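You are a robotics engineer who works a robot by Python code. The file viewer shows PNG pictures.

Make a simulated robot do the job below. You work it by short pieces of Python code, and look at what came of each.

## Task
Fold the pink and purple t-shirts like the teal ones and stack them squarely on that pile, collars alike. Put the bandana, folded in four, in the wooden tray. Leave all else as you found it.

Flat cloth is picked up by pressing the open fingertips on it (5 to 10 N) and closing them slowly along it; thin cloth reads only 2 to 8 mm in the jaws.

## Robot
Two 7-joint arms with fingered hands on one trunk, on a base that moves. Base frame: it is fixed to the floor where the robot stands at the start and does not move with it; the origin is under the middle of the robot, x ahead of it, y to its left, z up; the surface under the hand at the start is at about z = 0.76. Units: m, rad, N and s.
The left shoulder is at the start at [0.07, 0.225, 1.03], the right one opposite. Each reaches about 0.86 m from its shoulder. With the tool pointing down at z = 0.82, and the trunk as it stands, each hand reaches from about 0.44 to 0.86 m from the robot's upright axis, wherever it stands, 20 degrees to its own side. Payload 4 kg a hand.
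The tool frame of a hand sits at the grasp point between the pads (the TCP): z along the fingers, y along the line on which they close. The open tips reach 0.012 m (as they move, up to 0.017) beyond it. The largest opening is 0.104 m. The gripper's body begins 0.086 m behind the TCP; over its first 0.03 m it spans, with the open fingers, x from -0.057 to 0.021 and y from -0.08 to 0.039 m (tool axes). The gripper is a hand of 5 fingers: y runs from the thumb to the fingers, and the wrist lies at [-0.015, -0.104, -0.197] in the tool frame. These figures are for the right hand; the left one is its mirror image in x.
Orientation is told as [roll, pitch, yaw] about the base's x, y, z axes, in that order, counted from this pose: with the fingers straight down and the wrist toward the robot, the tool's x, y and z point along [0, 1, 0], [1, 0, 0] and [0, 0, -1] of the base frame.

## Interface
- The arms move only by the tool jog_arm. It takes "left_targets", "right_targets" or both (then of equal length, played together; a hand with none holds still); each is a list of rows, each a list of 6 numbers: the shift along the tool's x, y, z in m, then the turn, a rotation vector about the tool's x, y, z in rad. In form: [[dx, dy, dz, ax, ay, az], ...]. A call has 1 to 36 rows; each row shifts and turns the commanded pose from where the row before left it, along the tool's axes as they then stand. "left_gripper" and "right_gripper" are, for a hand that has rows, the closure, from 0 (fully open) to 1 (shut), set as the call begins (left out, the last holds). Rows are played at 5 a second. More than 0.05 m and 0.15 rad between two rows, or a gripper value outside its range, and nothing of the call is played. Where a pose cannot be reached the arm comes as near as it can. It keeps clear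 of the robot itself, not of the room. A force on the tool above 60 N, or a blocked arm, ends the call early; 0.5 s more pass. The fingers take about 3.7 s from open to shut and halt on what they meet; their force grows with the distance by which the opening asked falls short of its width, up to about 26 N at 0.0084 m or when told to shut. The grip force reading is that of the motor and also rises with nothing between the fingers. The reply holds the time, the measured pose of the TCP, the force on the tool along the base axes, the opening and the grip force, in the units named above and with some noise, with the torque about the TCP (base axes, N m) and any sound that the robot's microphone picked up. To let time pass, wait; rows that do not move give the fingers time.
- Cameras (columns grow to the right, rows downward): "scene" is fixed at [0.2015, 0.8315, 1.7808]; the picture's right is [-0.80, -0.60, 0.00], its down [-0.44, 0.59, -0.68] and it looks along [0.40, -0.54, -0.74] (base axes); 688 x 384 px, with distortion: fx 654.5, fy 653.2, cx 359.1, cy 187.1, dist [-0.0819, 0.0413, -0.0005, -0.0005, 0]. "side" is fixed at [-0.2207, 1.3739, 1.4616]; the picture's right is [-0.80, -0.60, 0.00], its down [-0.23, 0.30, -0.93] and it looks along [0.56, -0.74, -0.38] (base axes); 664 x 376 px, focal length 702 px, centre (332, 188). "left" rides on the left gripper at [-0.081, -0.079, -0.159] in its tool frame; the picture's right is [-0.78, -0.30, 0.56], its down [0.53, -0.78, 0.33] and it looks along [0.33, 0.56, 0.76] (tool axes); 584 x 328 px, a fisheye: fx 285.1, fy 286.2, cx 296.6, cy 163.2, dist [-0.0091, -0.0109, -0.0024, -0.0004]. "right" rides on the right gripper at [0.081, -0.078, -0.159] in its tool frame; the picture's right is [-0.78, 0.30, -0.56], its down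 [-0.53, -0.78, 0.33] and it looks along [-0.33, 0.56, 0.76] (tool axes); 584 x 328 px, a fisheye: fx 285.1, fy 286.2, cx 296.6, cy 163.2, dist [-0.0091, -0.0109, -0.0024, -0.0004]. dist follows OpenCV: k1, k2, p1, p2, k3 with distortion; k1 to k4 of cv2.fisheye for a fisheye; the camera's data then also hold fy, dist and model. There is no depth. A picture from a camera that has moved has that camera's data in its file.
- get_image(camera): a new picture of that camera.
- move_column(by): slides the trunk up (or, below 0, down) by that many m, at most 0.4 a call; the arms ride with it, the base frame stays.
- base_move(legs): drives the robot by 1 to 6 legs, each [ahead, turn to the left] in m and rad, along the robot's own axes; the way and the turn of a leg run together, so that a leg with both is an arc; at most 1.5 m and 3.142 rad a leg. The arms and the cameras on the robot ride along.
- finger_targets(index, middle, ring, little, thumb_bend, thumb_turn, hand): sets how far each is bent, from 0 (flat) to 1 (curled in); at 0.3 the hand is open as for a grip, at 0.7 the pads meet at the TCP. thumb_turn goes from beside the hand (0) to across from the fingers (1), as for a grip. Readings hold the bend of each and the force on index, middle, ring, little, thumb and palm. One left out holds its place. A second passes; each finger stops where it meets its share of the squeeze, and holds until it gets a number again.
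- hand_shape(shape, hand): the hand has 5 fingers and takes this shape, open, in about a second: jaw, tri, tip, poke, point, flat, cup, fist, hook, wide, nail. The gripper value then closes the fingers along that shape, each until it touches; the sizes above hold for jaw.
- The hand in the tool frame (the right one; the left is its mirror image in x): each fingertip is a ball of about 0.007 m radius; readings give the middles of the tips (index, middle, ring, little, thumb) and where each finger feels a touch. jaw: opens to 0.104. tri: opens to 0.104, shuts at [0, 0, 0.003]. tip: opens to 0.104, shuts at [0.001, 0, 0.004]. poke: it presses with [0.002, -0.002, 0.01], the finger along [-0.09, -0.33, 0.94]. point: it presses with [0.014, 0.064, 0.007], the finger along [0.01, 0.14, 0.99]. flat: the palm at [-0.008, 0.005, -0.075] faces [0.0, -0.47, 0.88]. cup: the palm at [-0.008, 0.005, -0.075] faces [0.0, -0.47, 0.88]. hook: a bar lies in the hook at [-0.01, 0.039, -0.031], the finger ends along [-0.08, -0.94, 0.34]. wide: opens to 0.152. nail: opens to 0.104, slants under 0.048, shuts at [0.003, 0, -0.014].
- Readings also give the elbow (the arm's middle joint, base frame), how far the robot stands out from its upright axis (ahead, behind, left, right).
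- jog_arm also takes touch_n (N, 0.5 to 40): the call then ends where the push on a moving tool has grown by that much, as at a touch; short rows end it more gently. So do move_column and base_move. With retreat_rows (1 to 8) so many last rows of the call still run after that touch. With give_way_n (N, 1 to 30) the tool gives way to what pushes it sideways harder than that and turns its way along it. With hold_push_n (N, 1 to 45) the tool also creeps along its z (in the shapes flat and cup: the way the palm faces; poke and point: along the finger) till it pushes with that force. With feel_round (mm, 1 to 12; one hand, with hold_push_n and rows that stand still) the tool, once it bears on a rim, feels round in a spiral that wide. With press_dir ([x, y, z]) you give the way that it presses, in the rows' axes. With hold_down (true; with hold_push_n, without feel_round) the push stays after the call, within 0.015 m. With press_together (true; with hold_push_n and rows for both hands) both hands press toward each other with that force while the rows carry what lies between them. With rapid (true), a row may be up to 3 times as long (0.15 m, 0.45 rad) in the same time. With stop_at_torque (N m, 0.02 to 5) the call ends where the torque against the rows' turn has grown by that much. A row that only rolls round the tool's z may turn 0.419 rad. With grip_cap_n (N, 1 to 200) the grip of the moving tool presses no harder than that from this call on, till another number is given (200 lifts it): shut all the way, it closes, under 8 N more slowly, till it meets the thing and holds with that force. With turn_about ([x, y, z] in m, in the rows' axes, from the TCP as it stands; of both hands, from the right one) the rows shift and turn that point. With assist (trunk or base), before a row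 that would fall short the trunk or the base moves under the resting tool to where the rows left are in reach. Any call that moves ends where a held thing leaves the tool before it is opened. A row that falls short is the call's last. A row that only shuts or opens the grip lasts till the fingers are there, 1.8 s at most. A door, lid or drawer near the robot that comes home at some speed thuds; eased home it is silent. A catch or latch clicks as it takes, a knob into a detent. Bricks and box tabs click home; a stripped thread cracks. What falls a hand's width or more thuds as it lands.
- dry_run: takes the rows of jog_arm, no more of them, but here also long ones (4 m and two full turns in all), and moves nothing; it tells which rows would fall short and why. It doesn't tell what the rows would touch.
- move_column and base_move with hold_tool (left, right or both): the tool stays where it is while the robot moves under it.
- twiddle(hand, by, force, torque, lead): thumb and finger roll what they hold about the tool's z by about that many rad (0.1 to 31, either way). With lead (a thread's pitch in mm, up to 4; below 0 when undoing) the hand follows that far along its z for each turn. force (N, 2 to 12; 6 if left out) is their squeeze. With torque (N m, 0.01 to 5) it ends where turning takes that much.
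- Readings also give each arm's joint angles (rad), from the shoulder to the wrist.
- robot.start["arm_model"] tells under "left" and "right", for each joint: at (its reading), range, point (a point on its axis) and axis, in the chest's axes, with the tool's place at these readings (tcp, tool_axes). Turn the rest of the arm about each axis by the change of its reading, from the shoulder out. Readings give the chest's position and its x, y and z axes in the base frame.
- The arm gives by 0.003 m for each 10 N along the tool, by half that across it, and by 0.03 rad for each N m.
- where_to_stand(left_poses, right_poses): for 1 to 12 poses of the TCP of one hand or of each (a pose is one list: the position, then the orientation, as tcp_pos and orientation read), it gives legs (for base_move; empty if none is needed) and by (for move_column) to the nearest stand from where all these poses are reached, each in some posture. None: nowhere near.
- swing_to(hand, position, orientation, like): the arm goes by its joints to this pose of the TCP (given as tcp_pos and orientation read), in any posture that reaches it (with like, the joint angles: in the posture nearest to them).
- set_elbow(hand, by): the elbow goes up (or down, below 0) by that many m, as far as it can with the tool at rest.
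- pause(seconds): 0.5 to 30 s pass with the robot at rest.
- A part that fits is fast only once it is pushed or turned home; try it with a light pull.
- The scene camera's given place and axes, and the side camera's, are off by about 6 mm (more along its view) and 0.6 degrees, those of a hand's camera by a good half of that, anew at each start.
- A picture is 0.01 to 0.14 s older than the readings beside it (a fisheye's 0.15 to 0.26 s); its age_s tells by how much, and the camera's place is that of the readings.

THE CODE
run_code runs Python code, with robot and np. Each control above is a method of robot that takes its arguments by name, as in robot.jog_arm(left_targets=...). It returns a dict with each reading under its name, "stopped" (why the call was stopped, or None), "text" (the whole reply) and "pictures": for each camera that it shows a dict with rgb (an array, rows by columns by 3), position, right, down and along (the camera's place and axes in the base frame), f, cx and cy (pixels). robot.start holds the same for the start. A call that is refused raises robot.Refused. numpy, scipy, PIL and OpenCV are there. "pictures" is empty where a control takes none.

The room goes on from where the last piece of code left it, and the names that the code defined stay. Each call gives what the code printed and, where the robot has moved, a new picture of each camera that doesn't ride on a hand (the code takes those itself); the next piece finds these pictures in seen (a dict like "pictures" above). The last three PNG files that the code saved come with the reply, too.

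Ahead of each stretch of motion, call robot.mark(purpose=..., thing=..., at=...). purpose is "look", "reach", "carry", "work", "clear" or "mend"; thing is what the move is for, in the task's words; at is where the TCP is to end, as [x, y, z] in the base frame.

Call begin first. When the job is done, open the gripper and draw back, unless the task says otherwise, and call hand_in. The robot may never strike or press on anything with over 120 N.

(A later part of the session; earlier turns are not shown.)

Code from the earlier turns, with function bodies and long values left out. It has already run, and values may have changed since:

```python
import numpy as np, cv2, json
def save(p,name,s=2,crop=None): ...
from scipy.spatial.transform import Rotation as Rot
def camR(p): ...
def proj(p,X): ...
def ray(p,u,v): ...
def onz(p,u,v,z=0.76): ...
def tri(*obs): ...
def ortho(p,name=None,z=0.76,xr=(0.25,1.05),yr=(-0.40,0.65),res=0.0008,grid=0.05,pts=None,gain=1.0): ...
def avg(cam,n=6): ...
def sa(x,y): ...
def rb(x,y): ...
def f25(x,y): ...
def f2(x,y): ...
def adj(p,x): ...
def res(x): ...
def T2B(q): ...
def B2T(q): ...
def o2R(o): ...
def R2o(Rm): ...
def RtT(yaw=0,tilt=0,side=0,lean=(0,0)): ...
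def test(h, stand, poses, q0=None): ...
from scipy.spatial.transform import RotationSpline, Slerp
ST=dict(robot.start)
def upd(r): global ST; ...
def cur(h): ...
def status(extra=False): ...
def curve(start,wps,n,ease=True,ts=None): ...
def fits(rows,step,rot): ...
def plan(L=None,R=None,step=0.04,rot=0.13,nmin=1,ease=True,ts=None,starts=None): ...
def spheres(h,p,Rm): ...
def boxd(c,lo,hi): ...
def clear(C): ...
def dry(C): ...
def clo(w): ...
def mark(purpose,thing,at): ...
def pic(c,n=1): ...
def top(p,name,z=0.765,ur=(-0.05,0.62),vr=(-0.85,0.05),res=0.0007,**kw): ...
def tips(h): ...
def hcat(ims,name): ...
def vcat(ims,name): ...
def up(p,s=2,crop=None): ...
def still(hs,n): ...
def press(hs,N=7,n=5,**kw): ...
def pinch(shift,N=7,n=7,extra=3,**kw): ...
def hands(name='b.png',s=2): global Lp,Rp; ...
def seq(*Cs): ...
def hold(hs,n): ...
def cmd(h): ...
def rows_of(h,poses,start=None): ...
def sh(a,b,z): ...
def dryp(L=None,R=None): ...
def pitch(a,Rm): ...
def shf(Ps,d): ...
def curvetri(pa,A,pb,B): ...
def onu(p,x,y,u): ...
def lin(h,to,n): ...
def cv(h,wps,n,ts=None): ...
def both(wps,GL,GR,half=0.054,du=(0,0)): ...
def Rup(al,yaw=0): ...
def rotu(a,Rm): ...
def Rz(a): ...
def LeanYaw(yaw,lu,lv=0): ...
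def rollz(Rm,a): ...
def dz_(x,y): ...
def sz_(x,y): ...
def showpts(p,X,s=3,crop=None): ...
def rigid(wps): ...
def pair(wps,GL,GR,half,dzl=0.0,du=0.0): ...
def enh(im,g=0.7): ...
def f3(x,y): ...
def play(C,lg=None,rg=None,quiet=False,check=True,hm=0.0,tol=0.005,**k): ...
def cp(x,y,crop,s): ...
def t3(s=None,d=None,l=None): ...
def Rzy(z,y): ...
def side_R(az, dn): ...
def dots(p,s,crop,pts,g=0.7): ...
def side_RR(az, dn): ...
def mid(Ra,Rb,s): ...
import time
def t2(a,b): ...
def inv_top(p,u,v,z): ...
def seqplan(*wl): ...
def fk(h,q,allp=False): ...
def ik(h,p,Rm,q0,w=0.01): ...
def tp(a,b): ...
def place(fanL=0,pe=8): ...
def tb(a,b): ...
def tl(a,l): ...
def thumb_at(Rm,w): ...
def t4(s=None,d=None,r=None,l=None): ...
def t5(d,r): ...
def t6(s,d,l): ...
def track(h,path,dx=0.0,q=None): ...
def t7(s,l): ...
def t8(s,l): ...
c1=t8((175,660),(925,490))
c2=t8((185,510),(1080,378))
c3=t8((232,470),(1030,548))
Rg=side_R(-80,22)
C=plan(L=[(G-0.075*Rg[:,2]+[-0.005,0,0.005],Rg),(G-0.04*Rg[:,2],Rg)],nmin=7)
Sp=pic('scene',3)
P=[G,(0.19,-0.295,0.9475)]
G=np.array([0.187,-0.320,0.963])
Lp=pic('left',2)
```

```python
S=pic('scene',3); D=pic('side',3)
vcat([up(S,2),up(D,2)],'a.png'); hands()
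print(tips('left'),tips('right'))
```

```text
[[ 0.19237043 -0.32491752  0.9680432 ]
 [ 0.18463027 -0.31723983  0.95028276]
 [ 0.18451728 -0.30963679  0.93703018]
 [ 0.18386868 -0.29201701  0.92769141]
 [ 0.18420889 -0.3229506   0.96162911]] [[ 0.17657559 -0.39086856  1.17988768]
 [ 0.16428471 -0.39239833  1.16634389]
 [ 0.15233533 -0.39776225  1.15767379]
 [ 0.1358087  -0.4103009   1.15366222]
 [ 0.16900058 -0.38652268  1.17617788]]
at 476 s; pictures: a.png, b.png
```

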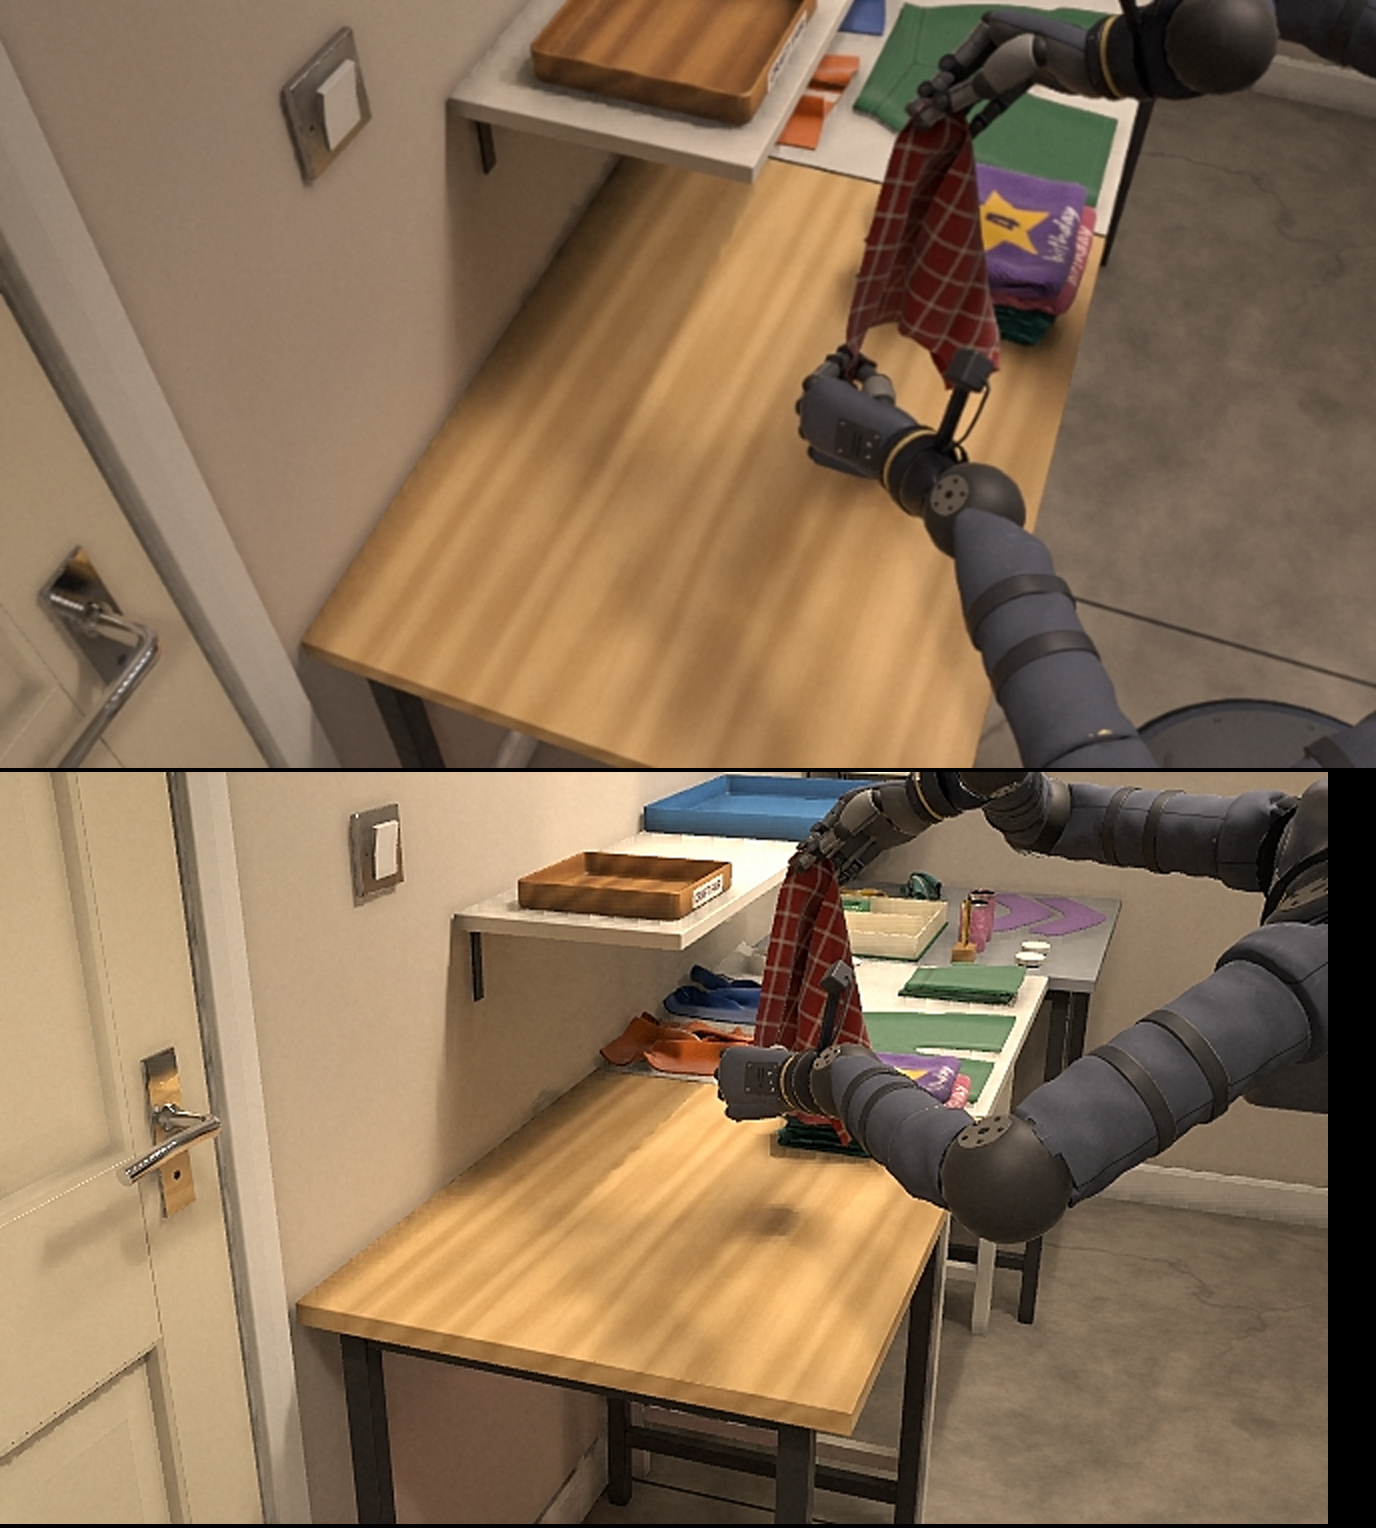

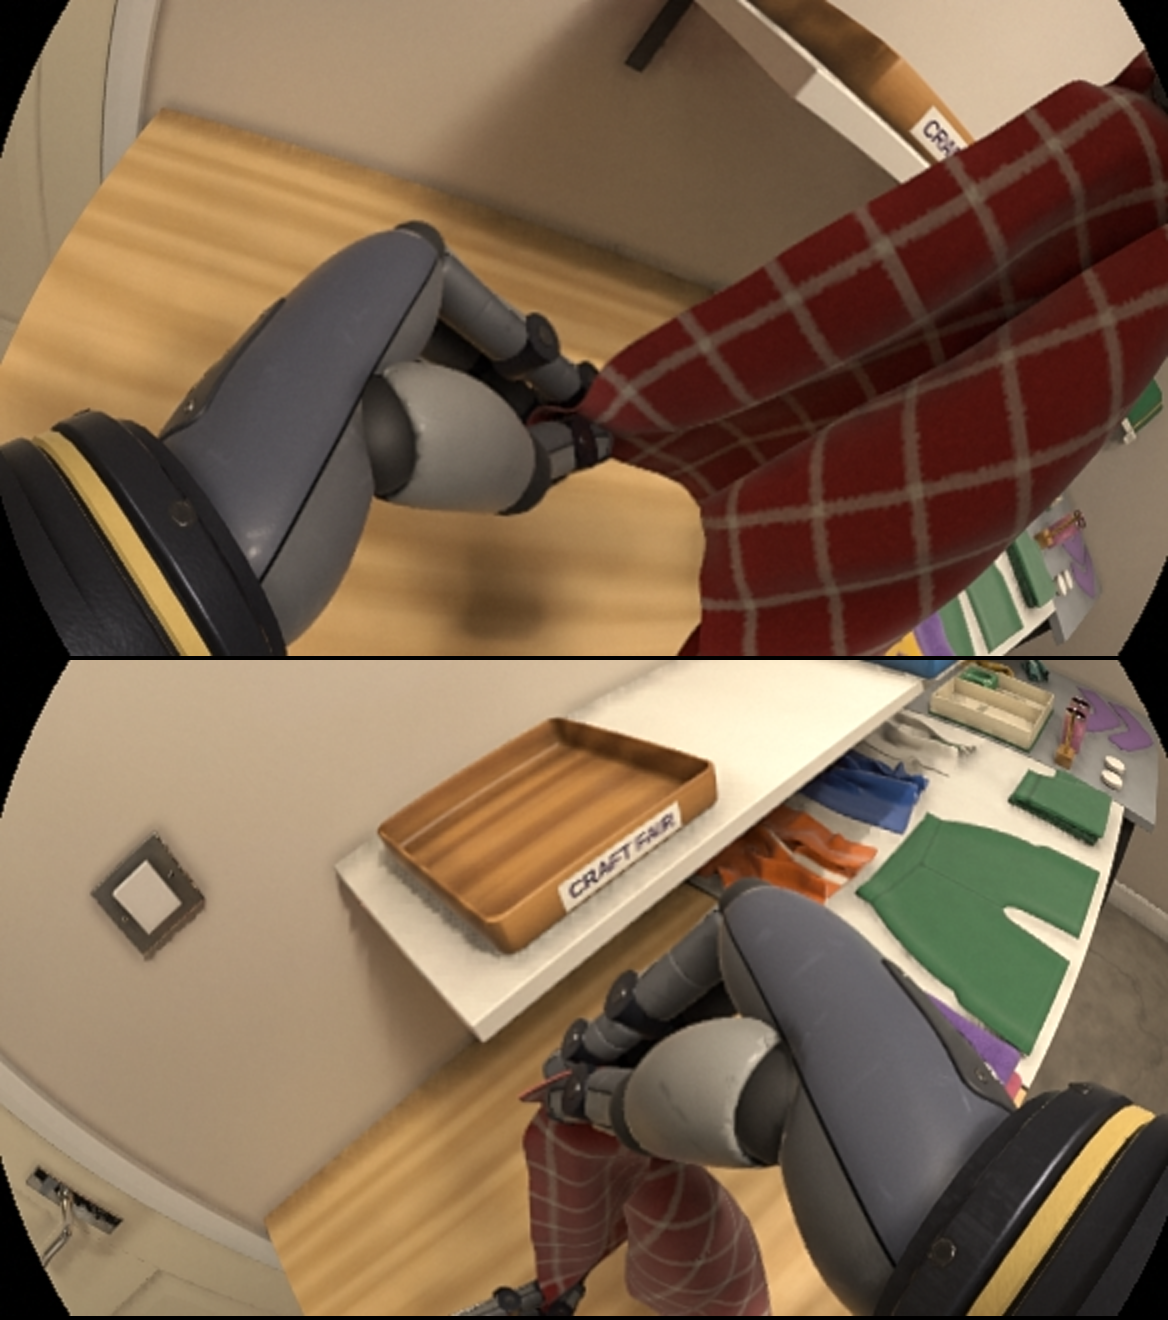

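```python
for h in ('left','right'):
    print(h,np.round(robot.start['arm_model'][h]['range'],2).tolist()); print(np.round(fk(h,ST[h+'_joint angles'],True)[2],3).tolist())
def dev(h,Rm,phi):
    # deviation of grip from the cloth's natural frame: bend about held edge, bend about other edge, in-plane twist
    f=np.radians(phi); e1=np.array([1,0,0.]); e2=np.array([0,-np.sin(f),-np.cos(f)]); y=-np.cross(e1,e2)
    z=(np.cos(np.radians(30))*e1-np.sin(np.radians(30))*e2) if h=='right' else e2
    rv=Rot.from_matrix(Rm@Rzy(z,y).T).as_rotvec(degrees=True)
    return np.round([rv@e1,rv@e2,rv@y])
for nm,h,p,Rm,phi in [('R hang','right',(-0.01,-0.26,1.04),side_RR(35,0),0),('R hang','right',(-0.01,-0.26,1.04),side_RR(25,-10),0),('R mid','right',(-0.01,-0.40,0.88),side_RR(25,0),0),('R end','right',(-0.01,-0.29,0.785),RtT(25,65),80),
   ('L hang','left',(0.215,-0.26,1.04),RtT(-90,25,0,(20,0)),0),('L hang','left',(0.215,-0.26,1.04),RtT(-75,20,0,(20,0)),0),('L mid','left',(0.215,-0.40,0.88),RtT(-80,15,0,(20,0)),0),('L end','left',(0.215,-0.29,0.79),RtT(-65,45),80)]:
    path=lin(h,(p,Rm),12); t=track(h,path)[-1]
    print(nm,np.round(t[0],2),round(t[1],4),round(t[2],1),'dev',dev(h,Rm,phi),'wrist',np.round(fk(h,t[0],True)[2][5],3),'elb',np.round(fk(h,t[0],True)[2][3],3))
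```

```text
left [[-1.15, 2.97], [-0.4, 2.57], [-2.57, 2.57], [0.03, 2.51], [-2.86, 2.86], [-2.01, 2.01], [-3.0, 3.0]]
[[-0.348, -0.169, 1.201], [-0.348, -0.099, 1.201], [-0.287, -0.035, 1.157], [-0.13, 0.1, 1.053], [-0.062, 0.026, 1.037], [0.051, -0.151, 1.023], [0.09, -0.186, 1.007]]
right [[-1.15, 2.97], [-0.4, 2.57], [-2.57, 2.57], [0.03, 2.51], [-2.86, 2.86], [-2.01, 2.01], [-3.0, 3.0]]
[[-0.347, -0.479, 1.201], [-0.347, -0.549, 1.201], [-0.258, -0.594, 1.197], [-0.044, -0.681, 1.196], [-0.024, -0.588, 1.229], [-0.025, -0.387, 1.295], [0.021, -0.397, 1.267]]
R hang [ 0.74  0.13 -1.68  2.17 -0.94 -1.99  2.84] 0.0 0.0 dev [ -9. -34. -29.] wrist [-0.231 -0.287  1.025] elb [-0.127 -0.572  0.955]
R hang [ 0.62  0.04 -1.65  1.97 -1.21 -2.01  2.9 ] 0.0 0.0 dev [ -4. -25. -20.] wrist [-0.228 -0.246  0.991] elb [-0.156 -0.542  0.931]
R mid [-0.35  0.23 -0.78  2.04 -1.57 -1.02  3.  ] 0.0126 3.7 dev [ -7. -24. -30.] wrist [-0.23  -0.386  0.889] elb [-0.445 -0.61   0.891]
R end [ 0.98  0.08 -2.57  1.6  -0.91 -1.9   2.33] 0.0 0.0 dev [-21. -22.  -7.] wrist [-0.206 -0.398  0.774] elb [-0.082 -0.565  1.004]
L hang [ 1.63  0.65 -1.77  1.31 -0.43  0.78  1.46] 0.0 0.0 dev [-25.   4.  20.] wrist [ 0.183 -0.082  1.172] elb [-0.075  0.086  1.213]
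L hang [ 1.82  0.69 -2.04  1.54 -0.3   0.36  1.58] 0.0 0.0 dev [-22. -11.  22.] wrist [ 0.137 -0.096  1.171] elb [-0.089  0.098  1.258]
L mid [ 1.51  0.25 -2.05  1.23 -0.36  0.19  1.54] 0.0 0.0 dev [-17.  -7.  21.] wrist [ 0.148 -0.248  1.03 ] elb [-0.026 -0.033  1.172]
L end [ 0.76  0.39 -1.08  0.87 -0.44  0.73  1.16] 0.0 0.0 dev [ 34. -12.  23.] wrist [ 0.138 -0.09   0.856] elb [-0.127  0.011  0.981]
at 476 s; pictures: none, as the robot has not moved
```

```python
def RX(a): return Rot.from_euler('x',a,degrees=True).as_matrix()
def stretch_path(v0,z0,RL,RR,n=20,Lh=0.224,uR=-0.008):
    (pl,Rl),(pr,Rr)=cur('left'),cur('right')
    d0=(pl-pr); L0=np.linalg.norm(d0); d0/=L0; d1=np.array([1.,0,0]); m0=(pl+pr)/2; m1=np.array([uR+Lh/2,v0,z0])
    ax=np.cross(d0,d1); an=np.arccos(d0@d1); ax/=np.linalg.norm(ax)
    sl=Slerp([0,1],Rot.from_matrix([Rl,RL])); sr=Slerp([0,1],Rot.from_matrix([Rr,RR]))
    C={'left':[],'right':[]}
    for i in range(n):
        s=(i+1)/n; s=0.5*s+0.5*(0.5-0.5*np.cos(np.pi*s))
        d=Rot.from_rotvec(ax*an*s).apply(d0); m=m0+(m1-m0)*s+np.array([0,0,0.04*np.sin(np.pi*s)]); L=L0+(Lh-L0)*s-0.006*np.sin(np.pi*s)
        C['left'].append((m+d*L/2,sl(s).as_matrix())); C['right'].append((m-d*L/2,sr(s).as_matrix()))
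    return C
RL=RtT(-85,20,0,(8,0)); RR=RX(-15)@side_RR(35,10)
C=stretch_path(-0.27,1.055,RL,RR)
print(clear(C)); print(dryp(C['left'],C['right']))
for h in C:
    t=track(h,C[h]); print(h,[np.round(x[0],2).tolist() for x in t[4::5]],max(x[1] for x in t), dev(h,C[h][-1][1],0), np.abs(np.array(rows_of(h,C[h],cur(h)))).max(0).round(3))
print([round(p[2],3) for p,_ in C['left']])
```

```text
{'left': {'shelf': np.float64(0.081), 'wall': np.float64(0.298), 'table': np.float64(0.177)}, 'right': {'shelf': np.float64(0.159), 'wall': np.float64(0.416), 'table': np.float64(0.27)}, 'hands': np.float64(0.138)}
right hand would fall short: row 10, 11, 12, 13, 14, 15, 16, 17, 18, 19, 20 (row 10: joint 6, 7 at its end (1 is at the shoulder); short by 0.018 m and 0.035 rad; another posture of the arm reaches the last pose; with assist the robot looks for a place from which the rows are in reach)
left [[1.31, 0.74, -1.65, 1.63, 0.31, -0.07, 2.1], [1.65, 0.65, -1.96, 1.42, 0.12, 0.36, 2.03], [1.77, 0.57, -2.02, 1.25, -0.1, 0.67, 1.83], [1.83, 0.54, -2.03, 1.24, -0.24, 0.79, 1.65]] 7.985291053870255e-06 [-20.  -4.   9.] [0.004 0.006 0.008 0.04  0.044 0.105]
right [[1.6, 0.44, -1.29, 2.18, 0.6, -2.01, 2.65], [1.8, 0.36, -1.57, 2.34, 0.65, -2.01, 3.0], [1.57, 0.31, -1.72, 2.4, 0.21, -2.01, 3.0], [0.58, 0.07, -1.45, 2.27, -0.95, -1.95, 2.21]] 0.04079114110093793 [-26. -28. -43.] [0.012 0.014 0.006 0.003 0.024 0.014]
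[np.float64(0.967), np.float64(0.972), np.float64(0.978), np.float64(0.985), np.float64(0.993), np.float64(1.001), np.float64(1.009), np.float64(1.018), np.float64(1.025), np.float64(1.032), np.float64(1.038), np.float64(1.043), np.float64(1.046), np.float64(1.049), np.float64(1.051), np.float64(1.052), np.float64(1.053), np.float64(1.054), np.float64(1.055), np.float64(1.055)]
at 476 s; pictures: scene, side
```

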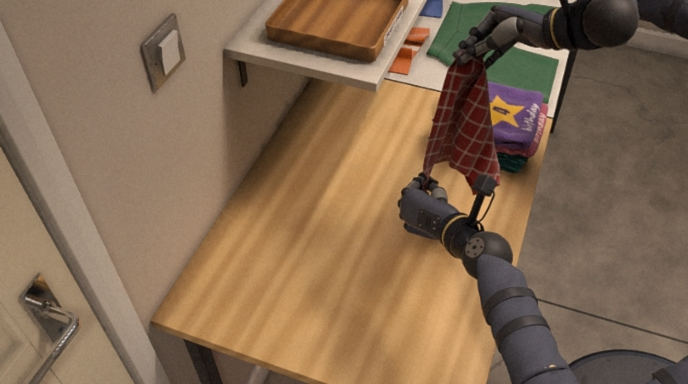

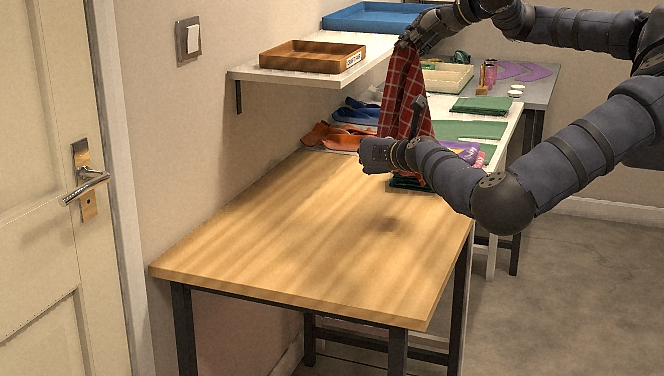

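```python
def natR(h,phi):
    f=np.radians(phi); e1=np.array([1,0,0.]); e2=np.array([0,-np.sin(f),-np.cos(f)]); y=-np.cross(e1,e2)
    z=(np.cos(np.radians(33))*e1-np.sin(np.radians(33))*e2) if h=='right' else e2
    return Rzy(z,y),e1,e2,y
for az in (35,45,55,65):
  for dn,pr in ((0,0),(15,0),(0,25),(0,50),(15,25)):
    RR=RX(-pr)@side_RR(az,dn)
    C=stretch_path(-0.28,1.055,RL,RR)
    t=track('right',C['right']); Q=np.array([x[0] for x in t])
    d=dry({'right':C['right']})
    print(az,dn,pr,dev('right',RR,0),'q6min %.2f q7max %.2f'%(Q[:,5].min(),Q[:,6].max()),np.round(Q[-1],2),d[:150].split('\n')[0])
```

```text
35 0 0 [ -9. -34. -29.] q6min -2.01 q7max 3.00 [ 0.55  0.18 -1.51  2.25 -1.06 -1.81  2.68] right hand would fall short: row 9, 10, 11, 12, 13, 14, 15, 16, 17, 18, 20 (row 9: joint 6, 7 at its end (1 is at the shoulder); short by 0.015 m and 
35 15 0 [-14. -33. -44.] q6min -2.01 q7max 3.00 [ 0.49  0.08 -1.36  2.32 -0.91 -1.9   2.34] right hand would fall short: row 9, 10, 11, 12, 13, 14, 15, 16, 17, 18, 19 (row 9: joint 6, 7 at its end (1 is at the shoulder); short by 0.008 m and 
35 0 25 [-33. -27. -36.] q6min -2.01 q7max 3.00 [ 0.69  0.18 -1.58  2.28 -0.99 -1.93  2.28] right hand would fall short: row 10, 11, 12, 13, 14, 15, 16, 17, 18, 19, 20 (row 10: joint 6, 7 at its end (1 is at the shoulder); short by 0.016 m an
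35 0 50 [-56. -20. -43.] q6min -2.01 q7max 3.00 [ 1.88 -0.   -2.15  2.33  0.31 -2.01  3.  ] right hand would fall short: row 11, 12, 13, 14, 15, 16, 17, 18, 19, 20 (row 11: joint 6, 7 at its end (1 is at the shoulder); short by 0.006 m and 0.
35 15 25 [-37. -23. -51.] q6min -2.01 q7max 3.00 [ 1.63  0.17 -1.93  2.32  0.24 -2.01  3.  ] right hand would fall short: row 10, 11, 12, 13, 14, 15, 16, 17, 18, 19, 20 (row 10: joint 6, 7 at its end (1 is at the shoulder); short by 0.008 m an
45 0 0 [-12. -44. -28.] q6min -2.01 q7max 3.00 [ 0.74  0.32 -1.63  2.34 -0.87 -1.77  2.84] right hand would fall short: row 11, 12, 13, 15 (row 11: joint 6, 7 at its end (1 is at the shoulder); short by 0.017 m and 0.052 rad; another posture
45 15 0 [-18. -43. -43.] q6min -2.01 q7max 3.00 [ 0.7   0.24 -1.45  2.41 -0.65 -1.87  2.51] right hand would fall short: row 11, 12, 13, 14, 16 (row 11: joint 6, 7 at its end (1 is at the shoulder); short by 0.007 m and 0.017 rad; another pos
45 0 25 [-35. -37. -38.] q6min -2.01 q7max 3.00 [ 0.92  0.28 -1.69  2.39 -0.68 -1.95  2.46] right hand would fall short: row 12, 13, 14, 15, 16, 18, 20 (row 12: joint 6, 7 at its end (1 is at the shoulder); short by 0.011 m and 0.017 rad; ano
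45 0 50 [-58. -29. -46.] q6min -2.01 q7max 3.00 [ 1.85  0.03 -2.12  2.4   0.31 -2.01  3.  ] right hand would fall short: row 14, 15, 16, 17, 18, 20 (row 14: joint 6, 7 at its end (1 is at the shoulder); short by 0.009 m and 0.017 rad; another
45 15 25 [-40. -33. -52.] q6min -2.01 q7max 3.00 [ 1.63  0.17 -1.93  2.39  0.25 -2.01  3.  ] right hand would fall short: row 13, 14, 15, 16, 17, 18, 20 (row 13: joint 6, 7 at its end (1 is at the shoulder); short by 0.019 m and 0.017 rad; ano
55 0 0 [-14. -54. -28.] q6min -1.94 q7max 3.00 [ 0.91  0.45 -1.74  2.4  -0.75 -1.63  3.  ] right hand would fall short: row 12, 13, 14 (row 12: joint 4 at its end (1 is at the shoulder); short by 0.007 m and 0.017 rad; another posture of the
55 15 0 [-22. -52. -41.] q6min -1.99 q7max 2.94 [ 1.16  0.38 -1.77  2.48 -0.31 -1.83  2.94] right hand would fall short: row 14, 15 (row 14: joint 4, 6 at its end (1 is at the shoulder); short by 0.016 m and 0.035 rad; another posture of the 
55 0 25 [-37. -47. -39.] q6min -1.99 q7max 2.80 [ 1.28  0.35 -1.88  2.47 -0.35 -1.88  2.8 ] right hand would fall short: row 14, 16 (row 14: joint 4, 6 at its end (1 is at the shoulder); short by 0.017 m and 0.035 rad; another posture of the 
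55 0 50 [-59. -39. -50.] q6min -2.01 q7max 2.73 [ 1.63  0.18 -1.95  2.47  0.15 -2.    2.73] every row is in reach
55 15 25 [-44. -43. -53.] q6min -2.01 q7max 2.93 [ 1.58  0.2  -1.89  2.46  0.21 -2.    2.93] every row is in reach
65 0 0 [-17. -63. -27.] q6min -1.91 q7max 2.98 [ 0.82  0.61 -1.6   2.42 -0.71 -1.28  2.98] right hand would fall short: row 12, 13, 14, 15, 16, 18 (row 12: joint 4 at its end (1 is at the shoulder); short by 0.018 m and 0.052 rad; another po
65 15 0 [-25. -61. -40.] q6min -1.92 q7max 2.71 [ 0.89  0.56 -1.49  2.51 -0.33 -1.44  2.67] right hand would fall short: row 13, 14, 15, 16, 17 (row 13: joint 4 at its end (1 is at the shoulder); short by 0.018 m and 0.052 rad; another postur
65 0 25 [-39. -57. -41.] q6min -1.92 q7max 2.62 [ 1.01  0.54 -1.58  2.51 -0.31 -1.52  2.53] right hand would fall short: row 13, 14, 15, 16 (row 13: joint 4 at its end (1 is at the shoulder); short by 0.015 m and 0.035 rad; another posture of
65 0 50 [-61. -49. -54.] q6min -1.96 q7max 2.50 [ 1.43  0.37 -1.7   2.5   0.15 -1.79  2.42] every row is in reach
65 15 25 [-47. -53. -54.] q6min -1.96 q7max 2.56 [ 1.32  0.41 -1.64  2.51  0.11 -1.77  2.55] every row is in reach
at 476 s; pictures: scene, side
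```

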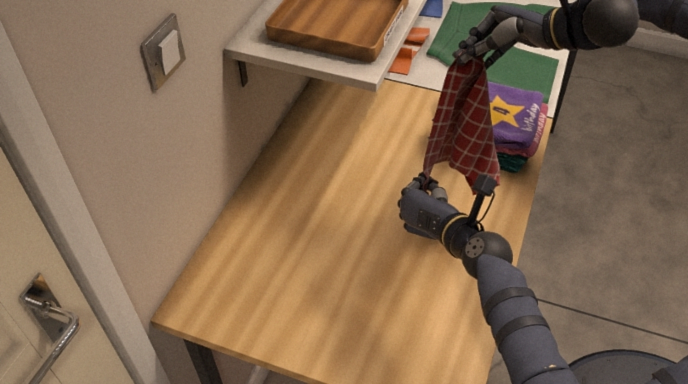

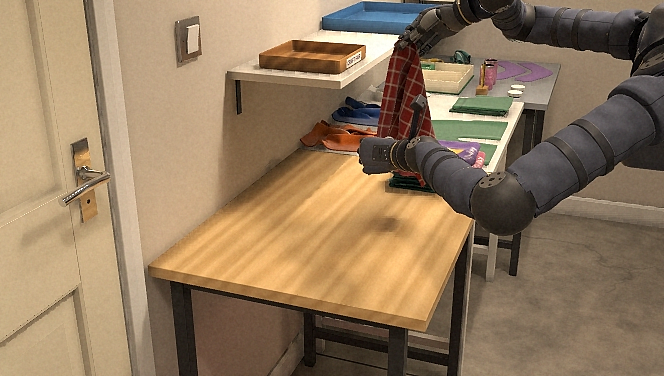

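```python
def sim(h,keys,off,n=8):
    st=cur(h); path=[]
    for p,Rm in keys:
        p=np.array(p)+off; sl=Slerp([0,1],Rot.from_matrix([st[1],Rm]))
        path+=[(st[0]+(p-st[0])*(i+1)/n,sl((i+1)/n).as_matrix()) for i in range(n)]; st=(p,Rm)
    t=track(h,path); Q=np.array([x[0] for x in t])
    return path,Q,max(x[1] for x in t)
for back,dz,vB in ((0.06,0.05,-0.33),(0.08,0.08,-0.33),(0.10,0.10,-0.33),(0.10,0.10,-0.30)):
    off=np.array([back,0,dz]); print('---',back,dz,vB)
    for az in (30,40):
        kr=[((-0.008,vB,1.05),RX(-10)@side_RR(az,0)),((-0.008,vB-0.14,0.88),RX(-15)@side_RR(az-10,0)),((-0.008,vB-0.02,0.785),RtT(25,65))]
        path,Q,e=sim('right',kr,off); print(az,'R',np.round(Q[7::8],2).tolist(),round(e,4),dry({'right':path})[:130].split('\n')[0])
    for yw in (-55,-65):
        kl=[((0.216,vB,1.05),RtT(yw-15,20,0,(10,0))),((0.216,vB-0.14,0.88),RtT(yw-10,15,0,(15,0))),((0.216,vB-0.02,0.79),RtT(yw,42,0,(5,0)))]
        path,Q,e=sim('left',kl,off); print(yw,'L',np.round(Q[7::8],2).tolist(),round(e,4),dry({'left':path})[:130].split('\n')[0])
```

```text
--- 0.06 0.05 -0.33
30 R [[0.95, 0.31, -1.53, 2.31, -0.71, -2.01, 2.66], [0.45, 0.69, -1.46, 2.08, -1.11, -1.71, 3.0], [0.69, 0.62, -1.83, 1.76, -1.4, -1.25, 2.18]] 0.0043 right hand would fall short: row 5, 6, 7, 8, 9, 10 (row 5: joint 6, 7 at its end (1 is at the shoulder); short by 0.009 m and 0.03
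40 R [[1.25, 0.43, -1.75, 2.4, -0.42, -1.94, 2.96], [0.31, 0.8, -1.28, 2.15, -1.11, -1.41, 3.0], [0.5, 0.64, -1.58, 1.76, -1.52, -1.09, 2.16]] 0.0001 every row is in reach
-55 L [[1.94, 0.33, -2.17, 1.13, -0.07, 0.54, 1.79], [1.62, -0.05, -2.21, 0.91, -0.09, 0.15, 1.78], [0.9, 0.29, -1.22, 0.91, -0.23, 0.38, 1.06]] 0.0 every row is in reach
-65 L [[1.85, 0.29, -2.04, 0.93, -0.18, 0.8, 1.73], [1.55, -0.07, -2.1, 0.73, -0.22, 0.41, 1.7], [1.04, 0.23, -1.45, 0.66, -0.06, 0.67, 1.03]] 0.0 every row is in reach
--- 0.08 0.08 -0.33
30 R [[1.05, 0.31, -1.48, 2.3, -0.58, -2.01, 2.66], [0.66, 0.71, -1.59, 2.13, -0.97, -1.79, 3.0], [0.91, 0.6, -2.0, 1.83, -1.25, -1.34, 2.18]] 0.0059 right hand would fall short: row 6, 7, 8 (row 6: joint 6, 7 at its end (1 is at the shoulder); short by 0.013 m and 0.052 rad; ano
40 R [[1.3, 0.45, -1.65, 2.38, -0.32, -1.89, 2.93], [0.55, 0.83, -1.44, 2.2, -0.97, -1.5, 3.0], [0.74, 0.65, -1.78, 1.83, -1.34, -1.19, 2.13]] 0.0 every row is in reach
-55 L [[1.95, 0.27, -2.18, 0.97, -0.04, 0.65, 1.81], [1.65, -0.09, -2.23, 0.8, -0.06, 0.25, 1.81], [1.01, 0.29, -1.32, 0.88, -0.13, 0.38, 1.08]] 0.0 every row is in reach
-65 L [[1.85, 0.2, -2.05, 0.73, -0.14, 0.94, 1.73], [1.57, -0.13, -2.11, 0.58, -0.19, 0.54, 1.71], [1.12, 0.2, -1.53, 0.6, 0.01, 0.7, 1.07]] 0.0 every row is in reach
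--- 0.1 0.1 -0.33
30 R [[1.19, 0.33, -1.49, 2.27, -0.43, -2.01, 2.74], [0.77, 0.71, -1.61, 2.14, -0.87, -1.8, 3.0], [1.02, 0.59, -2.06, 1.85, -1.16, -1.35, 2.2]] 0.0001 every row is in reach
40 R [[1.32, 0.47, -1.58, 2.35, -0.25, -1.82, 2.9], [0.68, 0.84, -1.5, 2.21, -0.87, -1.52, 3.0], [0.87, 0.64, -1.86, 1.85, -1.25, -1.22, 2.14]] 0.0 every row is in reach
-55 L [[1.93, 0.19, -2.18, 0.78, -0.02, 0.77, 1.82], [1.64, -0.14, -2.24, 0.63, -0.05, 0.37, 1.83], [1.09, 0.26, -1.41, 0.79, -0.03, 0.42, 1.08]] 0.0 every row is in reach
-65 L [[1.81, 0.07, -2.06, 0.41, -0.1, 1.12, 1.73], [1.51, -0.27, -2.13, 0.2, -0.16, 0.76, 1.69], [1.19, 0.12, -1.62, 0.44, 0.09, 0.78, 1.1]] 0.0002 every row is in reach
--- 0.1 0.1 -0.3
30 R [[1.14, 0.22, -1.46, 2.19, -0.48, -2.01, 2.68], [0.85, 0.61, -1.7, 2.1, -0.83, -1.89, 3.0], [1.12, 0.45, -2.19, 1.82, -1.04, -1.47, 2.21]] 0.0001 every row is in reach
40 R [[1.35, 0.36, -1.6, 2.28, -0.23, -1.87, 2.92], [0.79, 0.74, -1.62, 2.18, -0.83, -1.63, 3.0], [1.0, 0.51, -2.03, 1.82, -1.13, -1.35, 2.15]] 0.0 every row is in reach
-55 L [[1.93, 0.26, -2.16, 0.81, -0.05, 0.79, 1.8], [1.66, -0.05, -2.21, 0.74, -0.08, 0.35, 1.8], [1.09, 0.32, -1.41, 0.82, -0.03, 0.46, 1.09]] 0.0 every row is in reach
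-65 L [[1.82, 0.14, -2.05, 0.46, -0.12, 1.13, 1.71], [1.58, -0.11, -2.1, 0.48, -0.17, 0.65, 1.68], [1.19, 0.19, -1.61, 0.48, 0.07, 0.81, 1.11]] 0.0001 every row is in reach
at 476 s; pictures: scene, side
```

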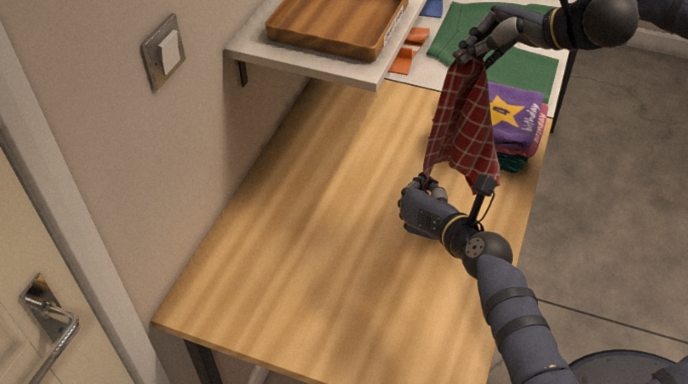

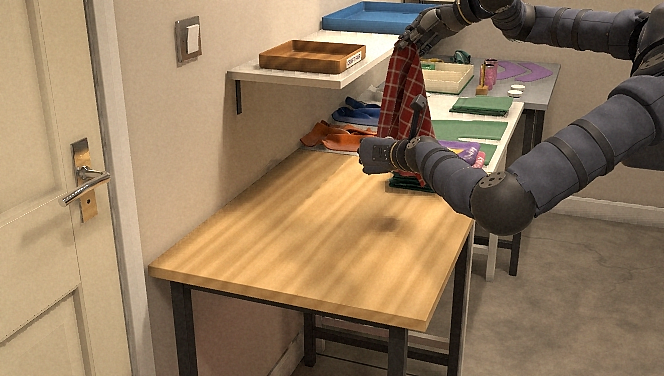

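```python
mark('carry','bandana',(0.216,-0.30,1.13))
r=upd(robot.base_move(legs=[[-0.08,0]])); status()
RL=RtT(-72,20,0,(10,0)); RR=RX(-10)@side_RR(40,0)
def stretch_path2(v0,z0,RL,RR,n=20,Lh=0.224,uR=-0.008,bump=0.015):
    C=stretch_path(v0,z0,RL,RR,n,Lh,uR)
    for h in C:
        for i in range(n):
            s=(i+1)/n; s=0.5*s+0.5*(0.5-0.5*np.cos(np.pi*s))
            C[h][i]=(C[h][i][0]+np.array([0,0,(bump-0.04)*np.sin(np.pi*s)]),C[h][i][1])
    return C
C=stretch_path2(-0.30,1.135,RL,RR,n=18)
print(clear(C)); print(dryp(C['left'],C['right'])); print([round(p[2],3) for p,_ in C['left']])
for h in C: print(np.abs(np.array(rows_of(h,C[h],cur(h)))).max(0).round(3))
play(C)
S=pic('scene',2); D=pic('side',2); vcat([up(S,2),up(D,2)],'a.png'); hands()
```

```text
t 478.2 stopped None base [-0.498 -0.323] hd 0.2 chest z 1.2008
  left [ 0.1085 -0.3193  0.9621] rpy [-69.   0.  10.] F [ 0.5 -4.4  0.6] open 0.0 grip 25.9 ff [0.0, 0.1, 0.0, 0.1, 0.0, 0.1] elb [-0.21  0.1   1.05]
  right [ 0.0889 -0.3894  1.178 ] rpy [ 50.   0. -58.] F [ 1.6 -1.3  1.8] open 0.0 grip 26.4 ff [0.0, 0.0, 0.1, 0.1, 0.0, 0.0] elb [-0.12 -0.68  1.2 ]
{'left': {'shelf': np.float64(0.089), 'wall': np.float64(0.326), 'table': np.float64(0.177)}, 'right': {'shelf': np.float64(0.226), 'wall': np.float64(0.492), 'table': np.float64(0.335)}, 'hands': np.float64(0.126)}
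every row is in reach
[np.float64(0.967), np.float64(0.972), np.float64(0.979), np.float64(0.988), np.float64(0.998), np.float64(1.009), np.float64(1.021), np.float64(1.034), np.float64(1.047), np.float64(1.06), np.float64(1.072), np.float64(1.084), np.float64(1.095), np.float64(1.105), np.float64(1.115), np.float64(1.123), np.float64(1.129), np.float64(1.135)]
[0.006 0.012 0.01  0.032 0.057 0.106]
[0.006 0.01  0.005 0.006 0.042 0.013]
t 482.3 stopped None base [-0.498 -0.323] hd 0.2 chest z 1.2011
  left [ 0.2134 -0.3004  1.1365] rpy [ 10. -23. -76.] F [-2.9  0.5 -0.5] open 0.0 grip 26.3 ff [0.0, 0.0, 0.0, 0.0, 0.0, 0.1] elb [-0.13 -0.01  1.32]
  right [-0.0086 -0.3004  1.1353] rpy [ 84.  -8. -50.] F [ 6.7 -0.5  3.9] open 0.0 grip 25.8 ff [0.0, 0.1, 0.1, 0.0, 0.1, 0.0] elb [-0.13 -0.64  1.08]
at 483 s; pictures: scene, side, a.png, b.png
```

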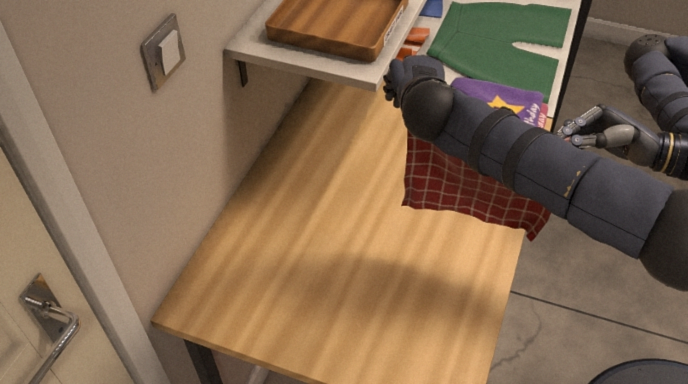

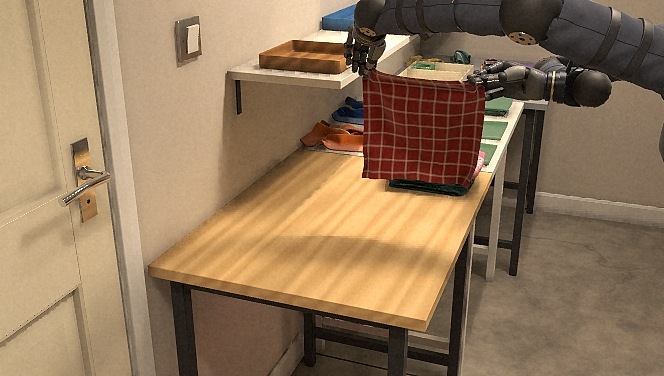

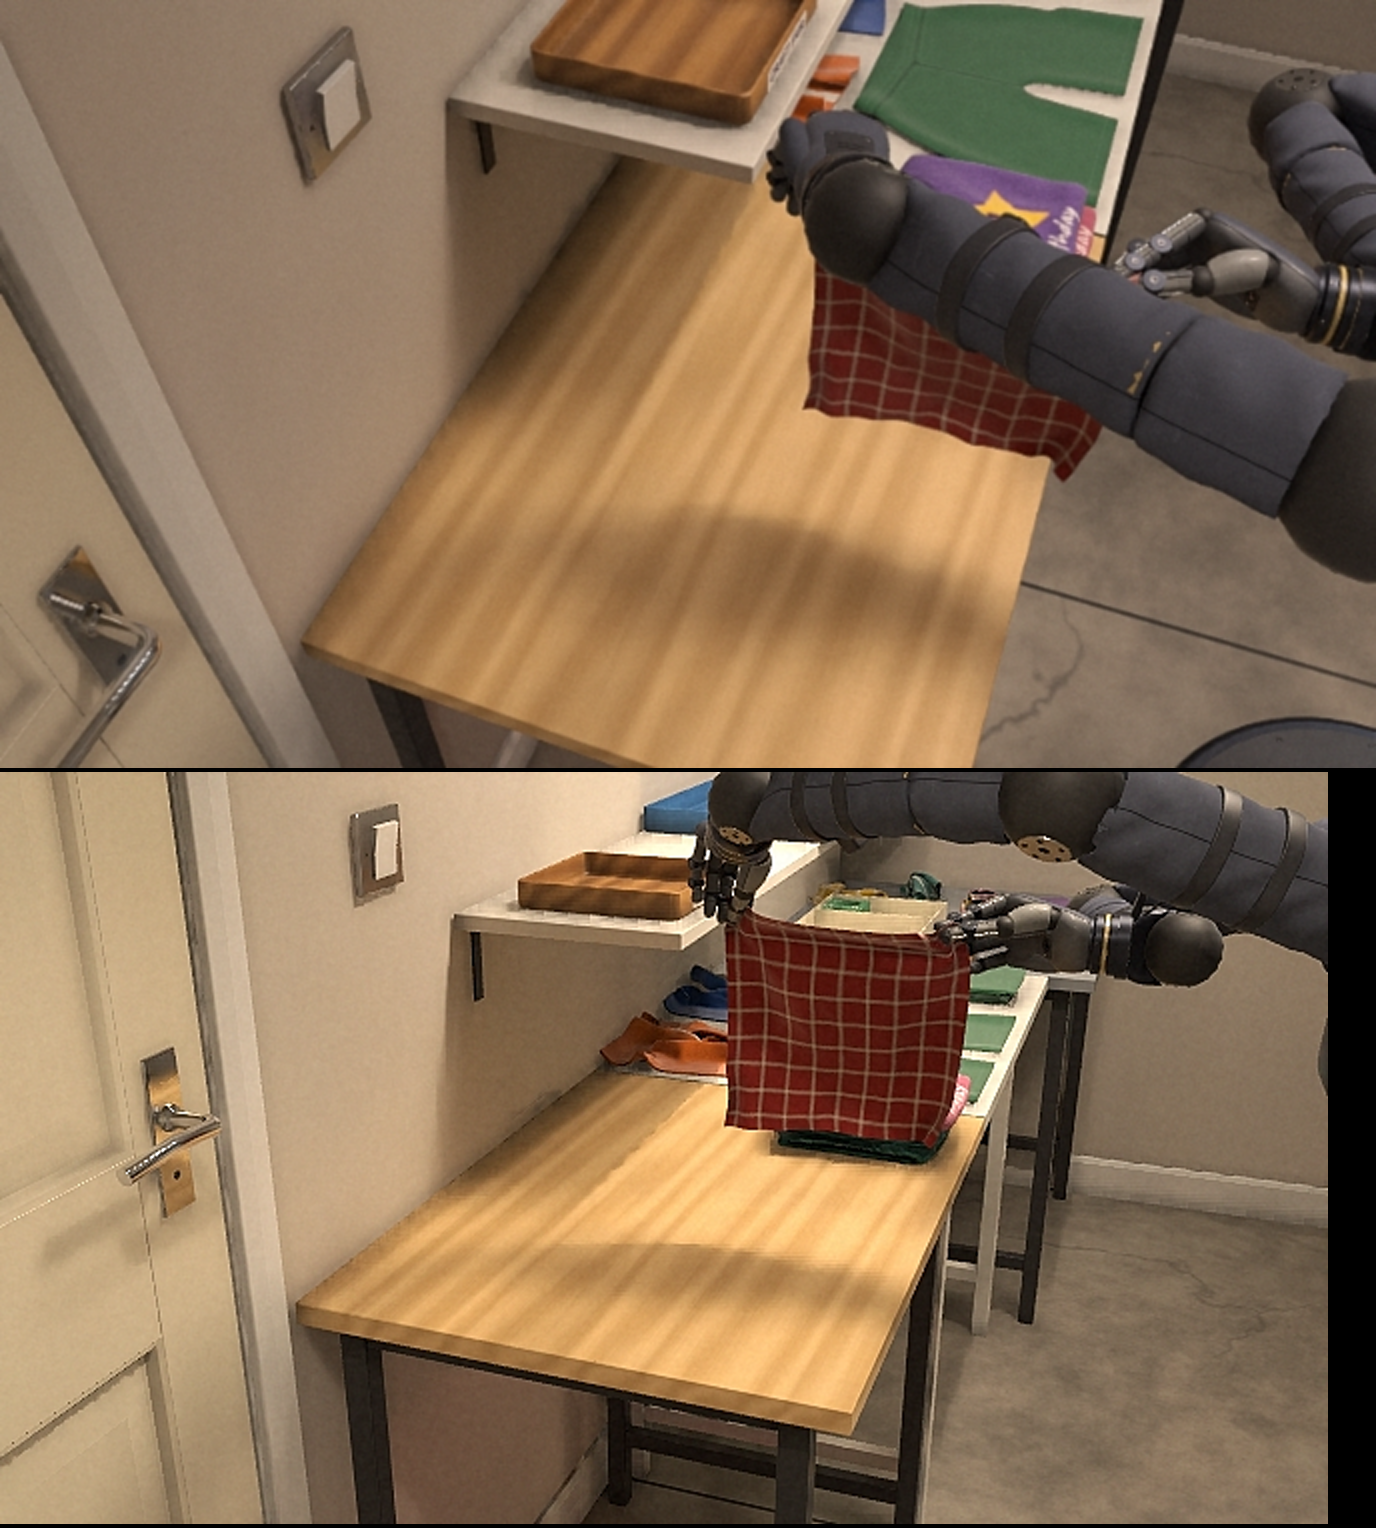

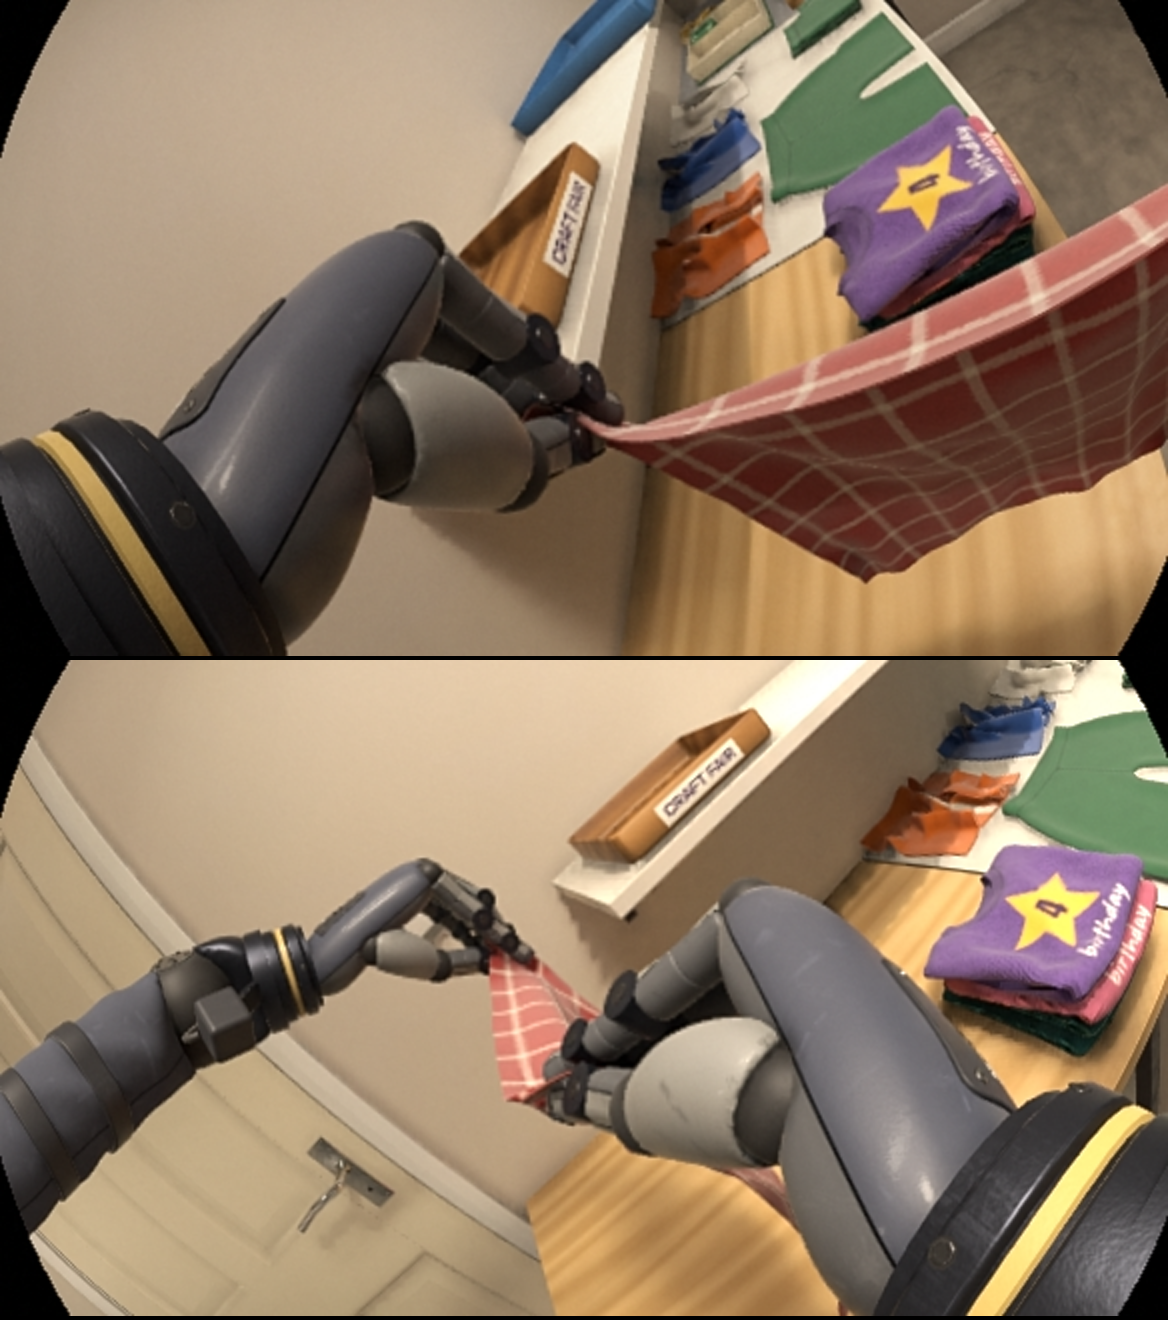

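```python
S=pic('scene',4); D=pic('side',4)
vcat([up(D,6,(335,50,515,210)),up(S,6,(390,130,570,260))],'a.png')
print(tri((S,402.5,203.5),(D,362.5,177.5),(Lp,434,291)))
print(tri((S,531,240),(D,466,188)))
```

```text
(array([ 0.2252, -0.3053,  0.8975]), [0.0022, 0.0018, 0.0024])
(array([-0.007 , -0.2978,  0.907 ]), [0.0008, 0.0008])
at 483 s; pictures: a.png
```

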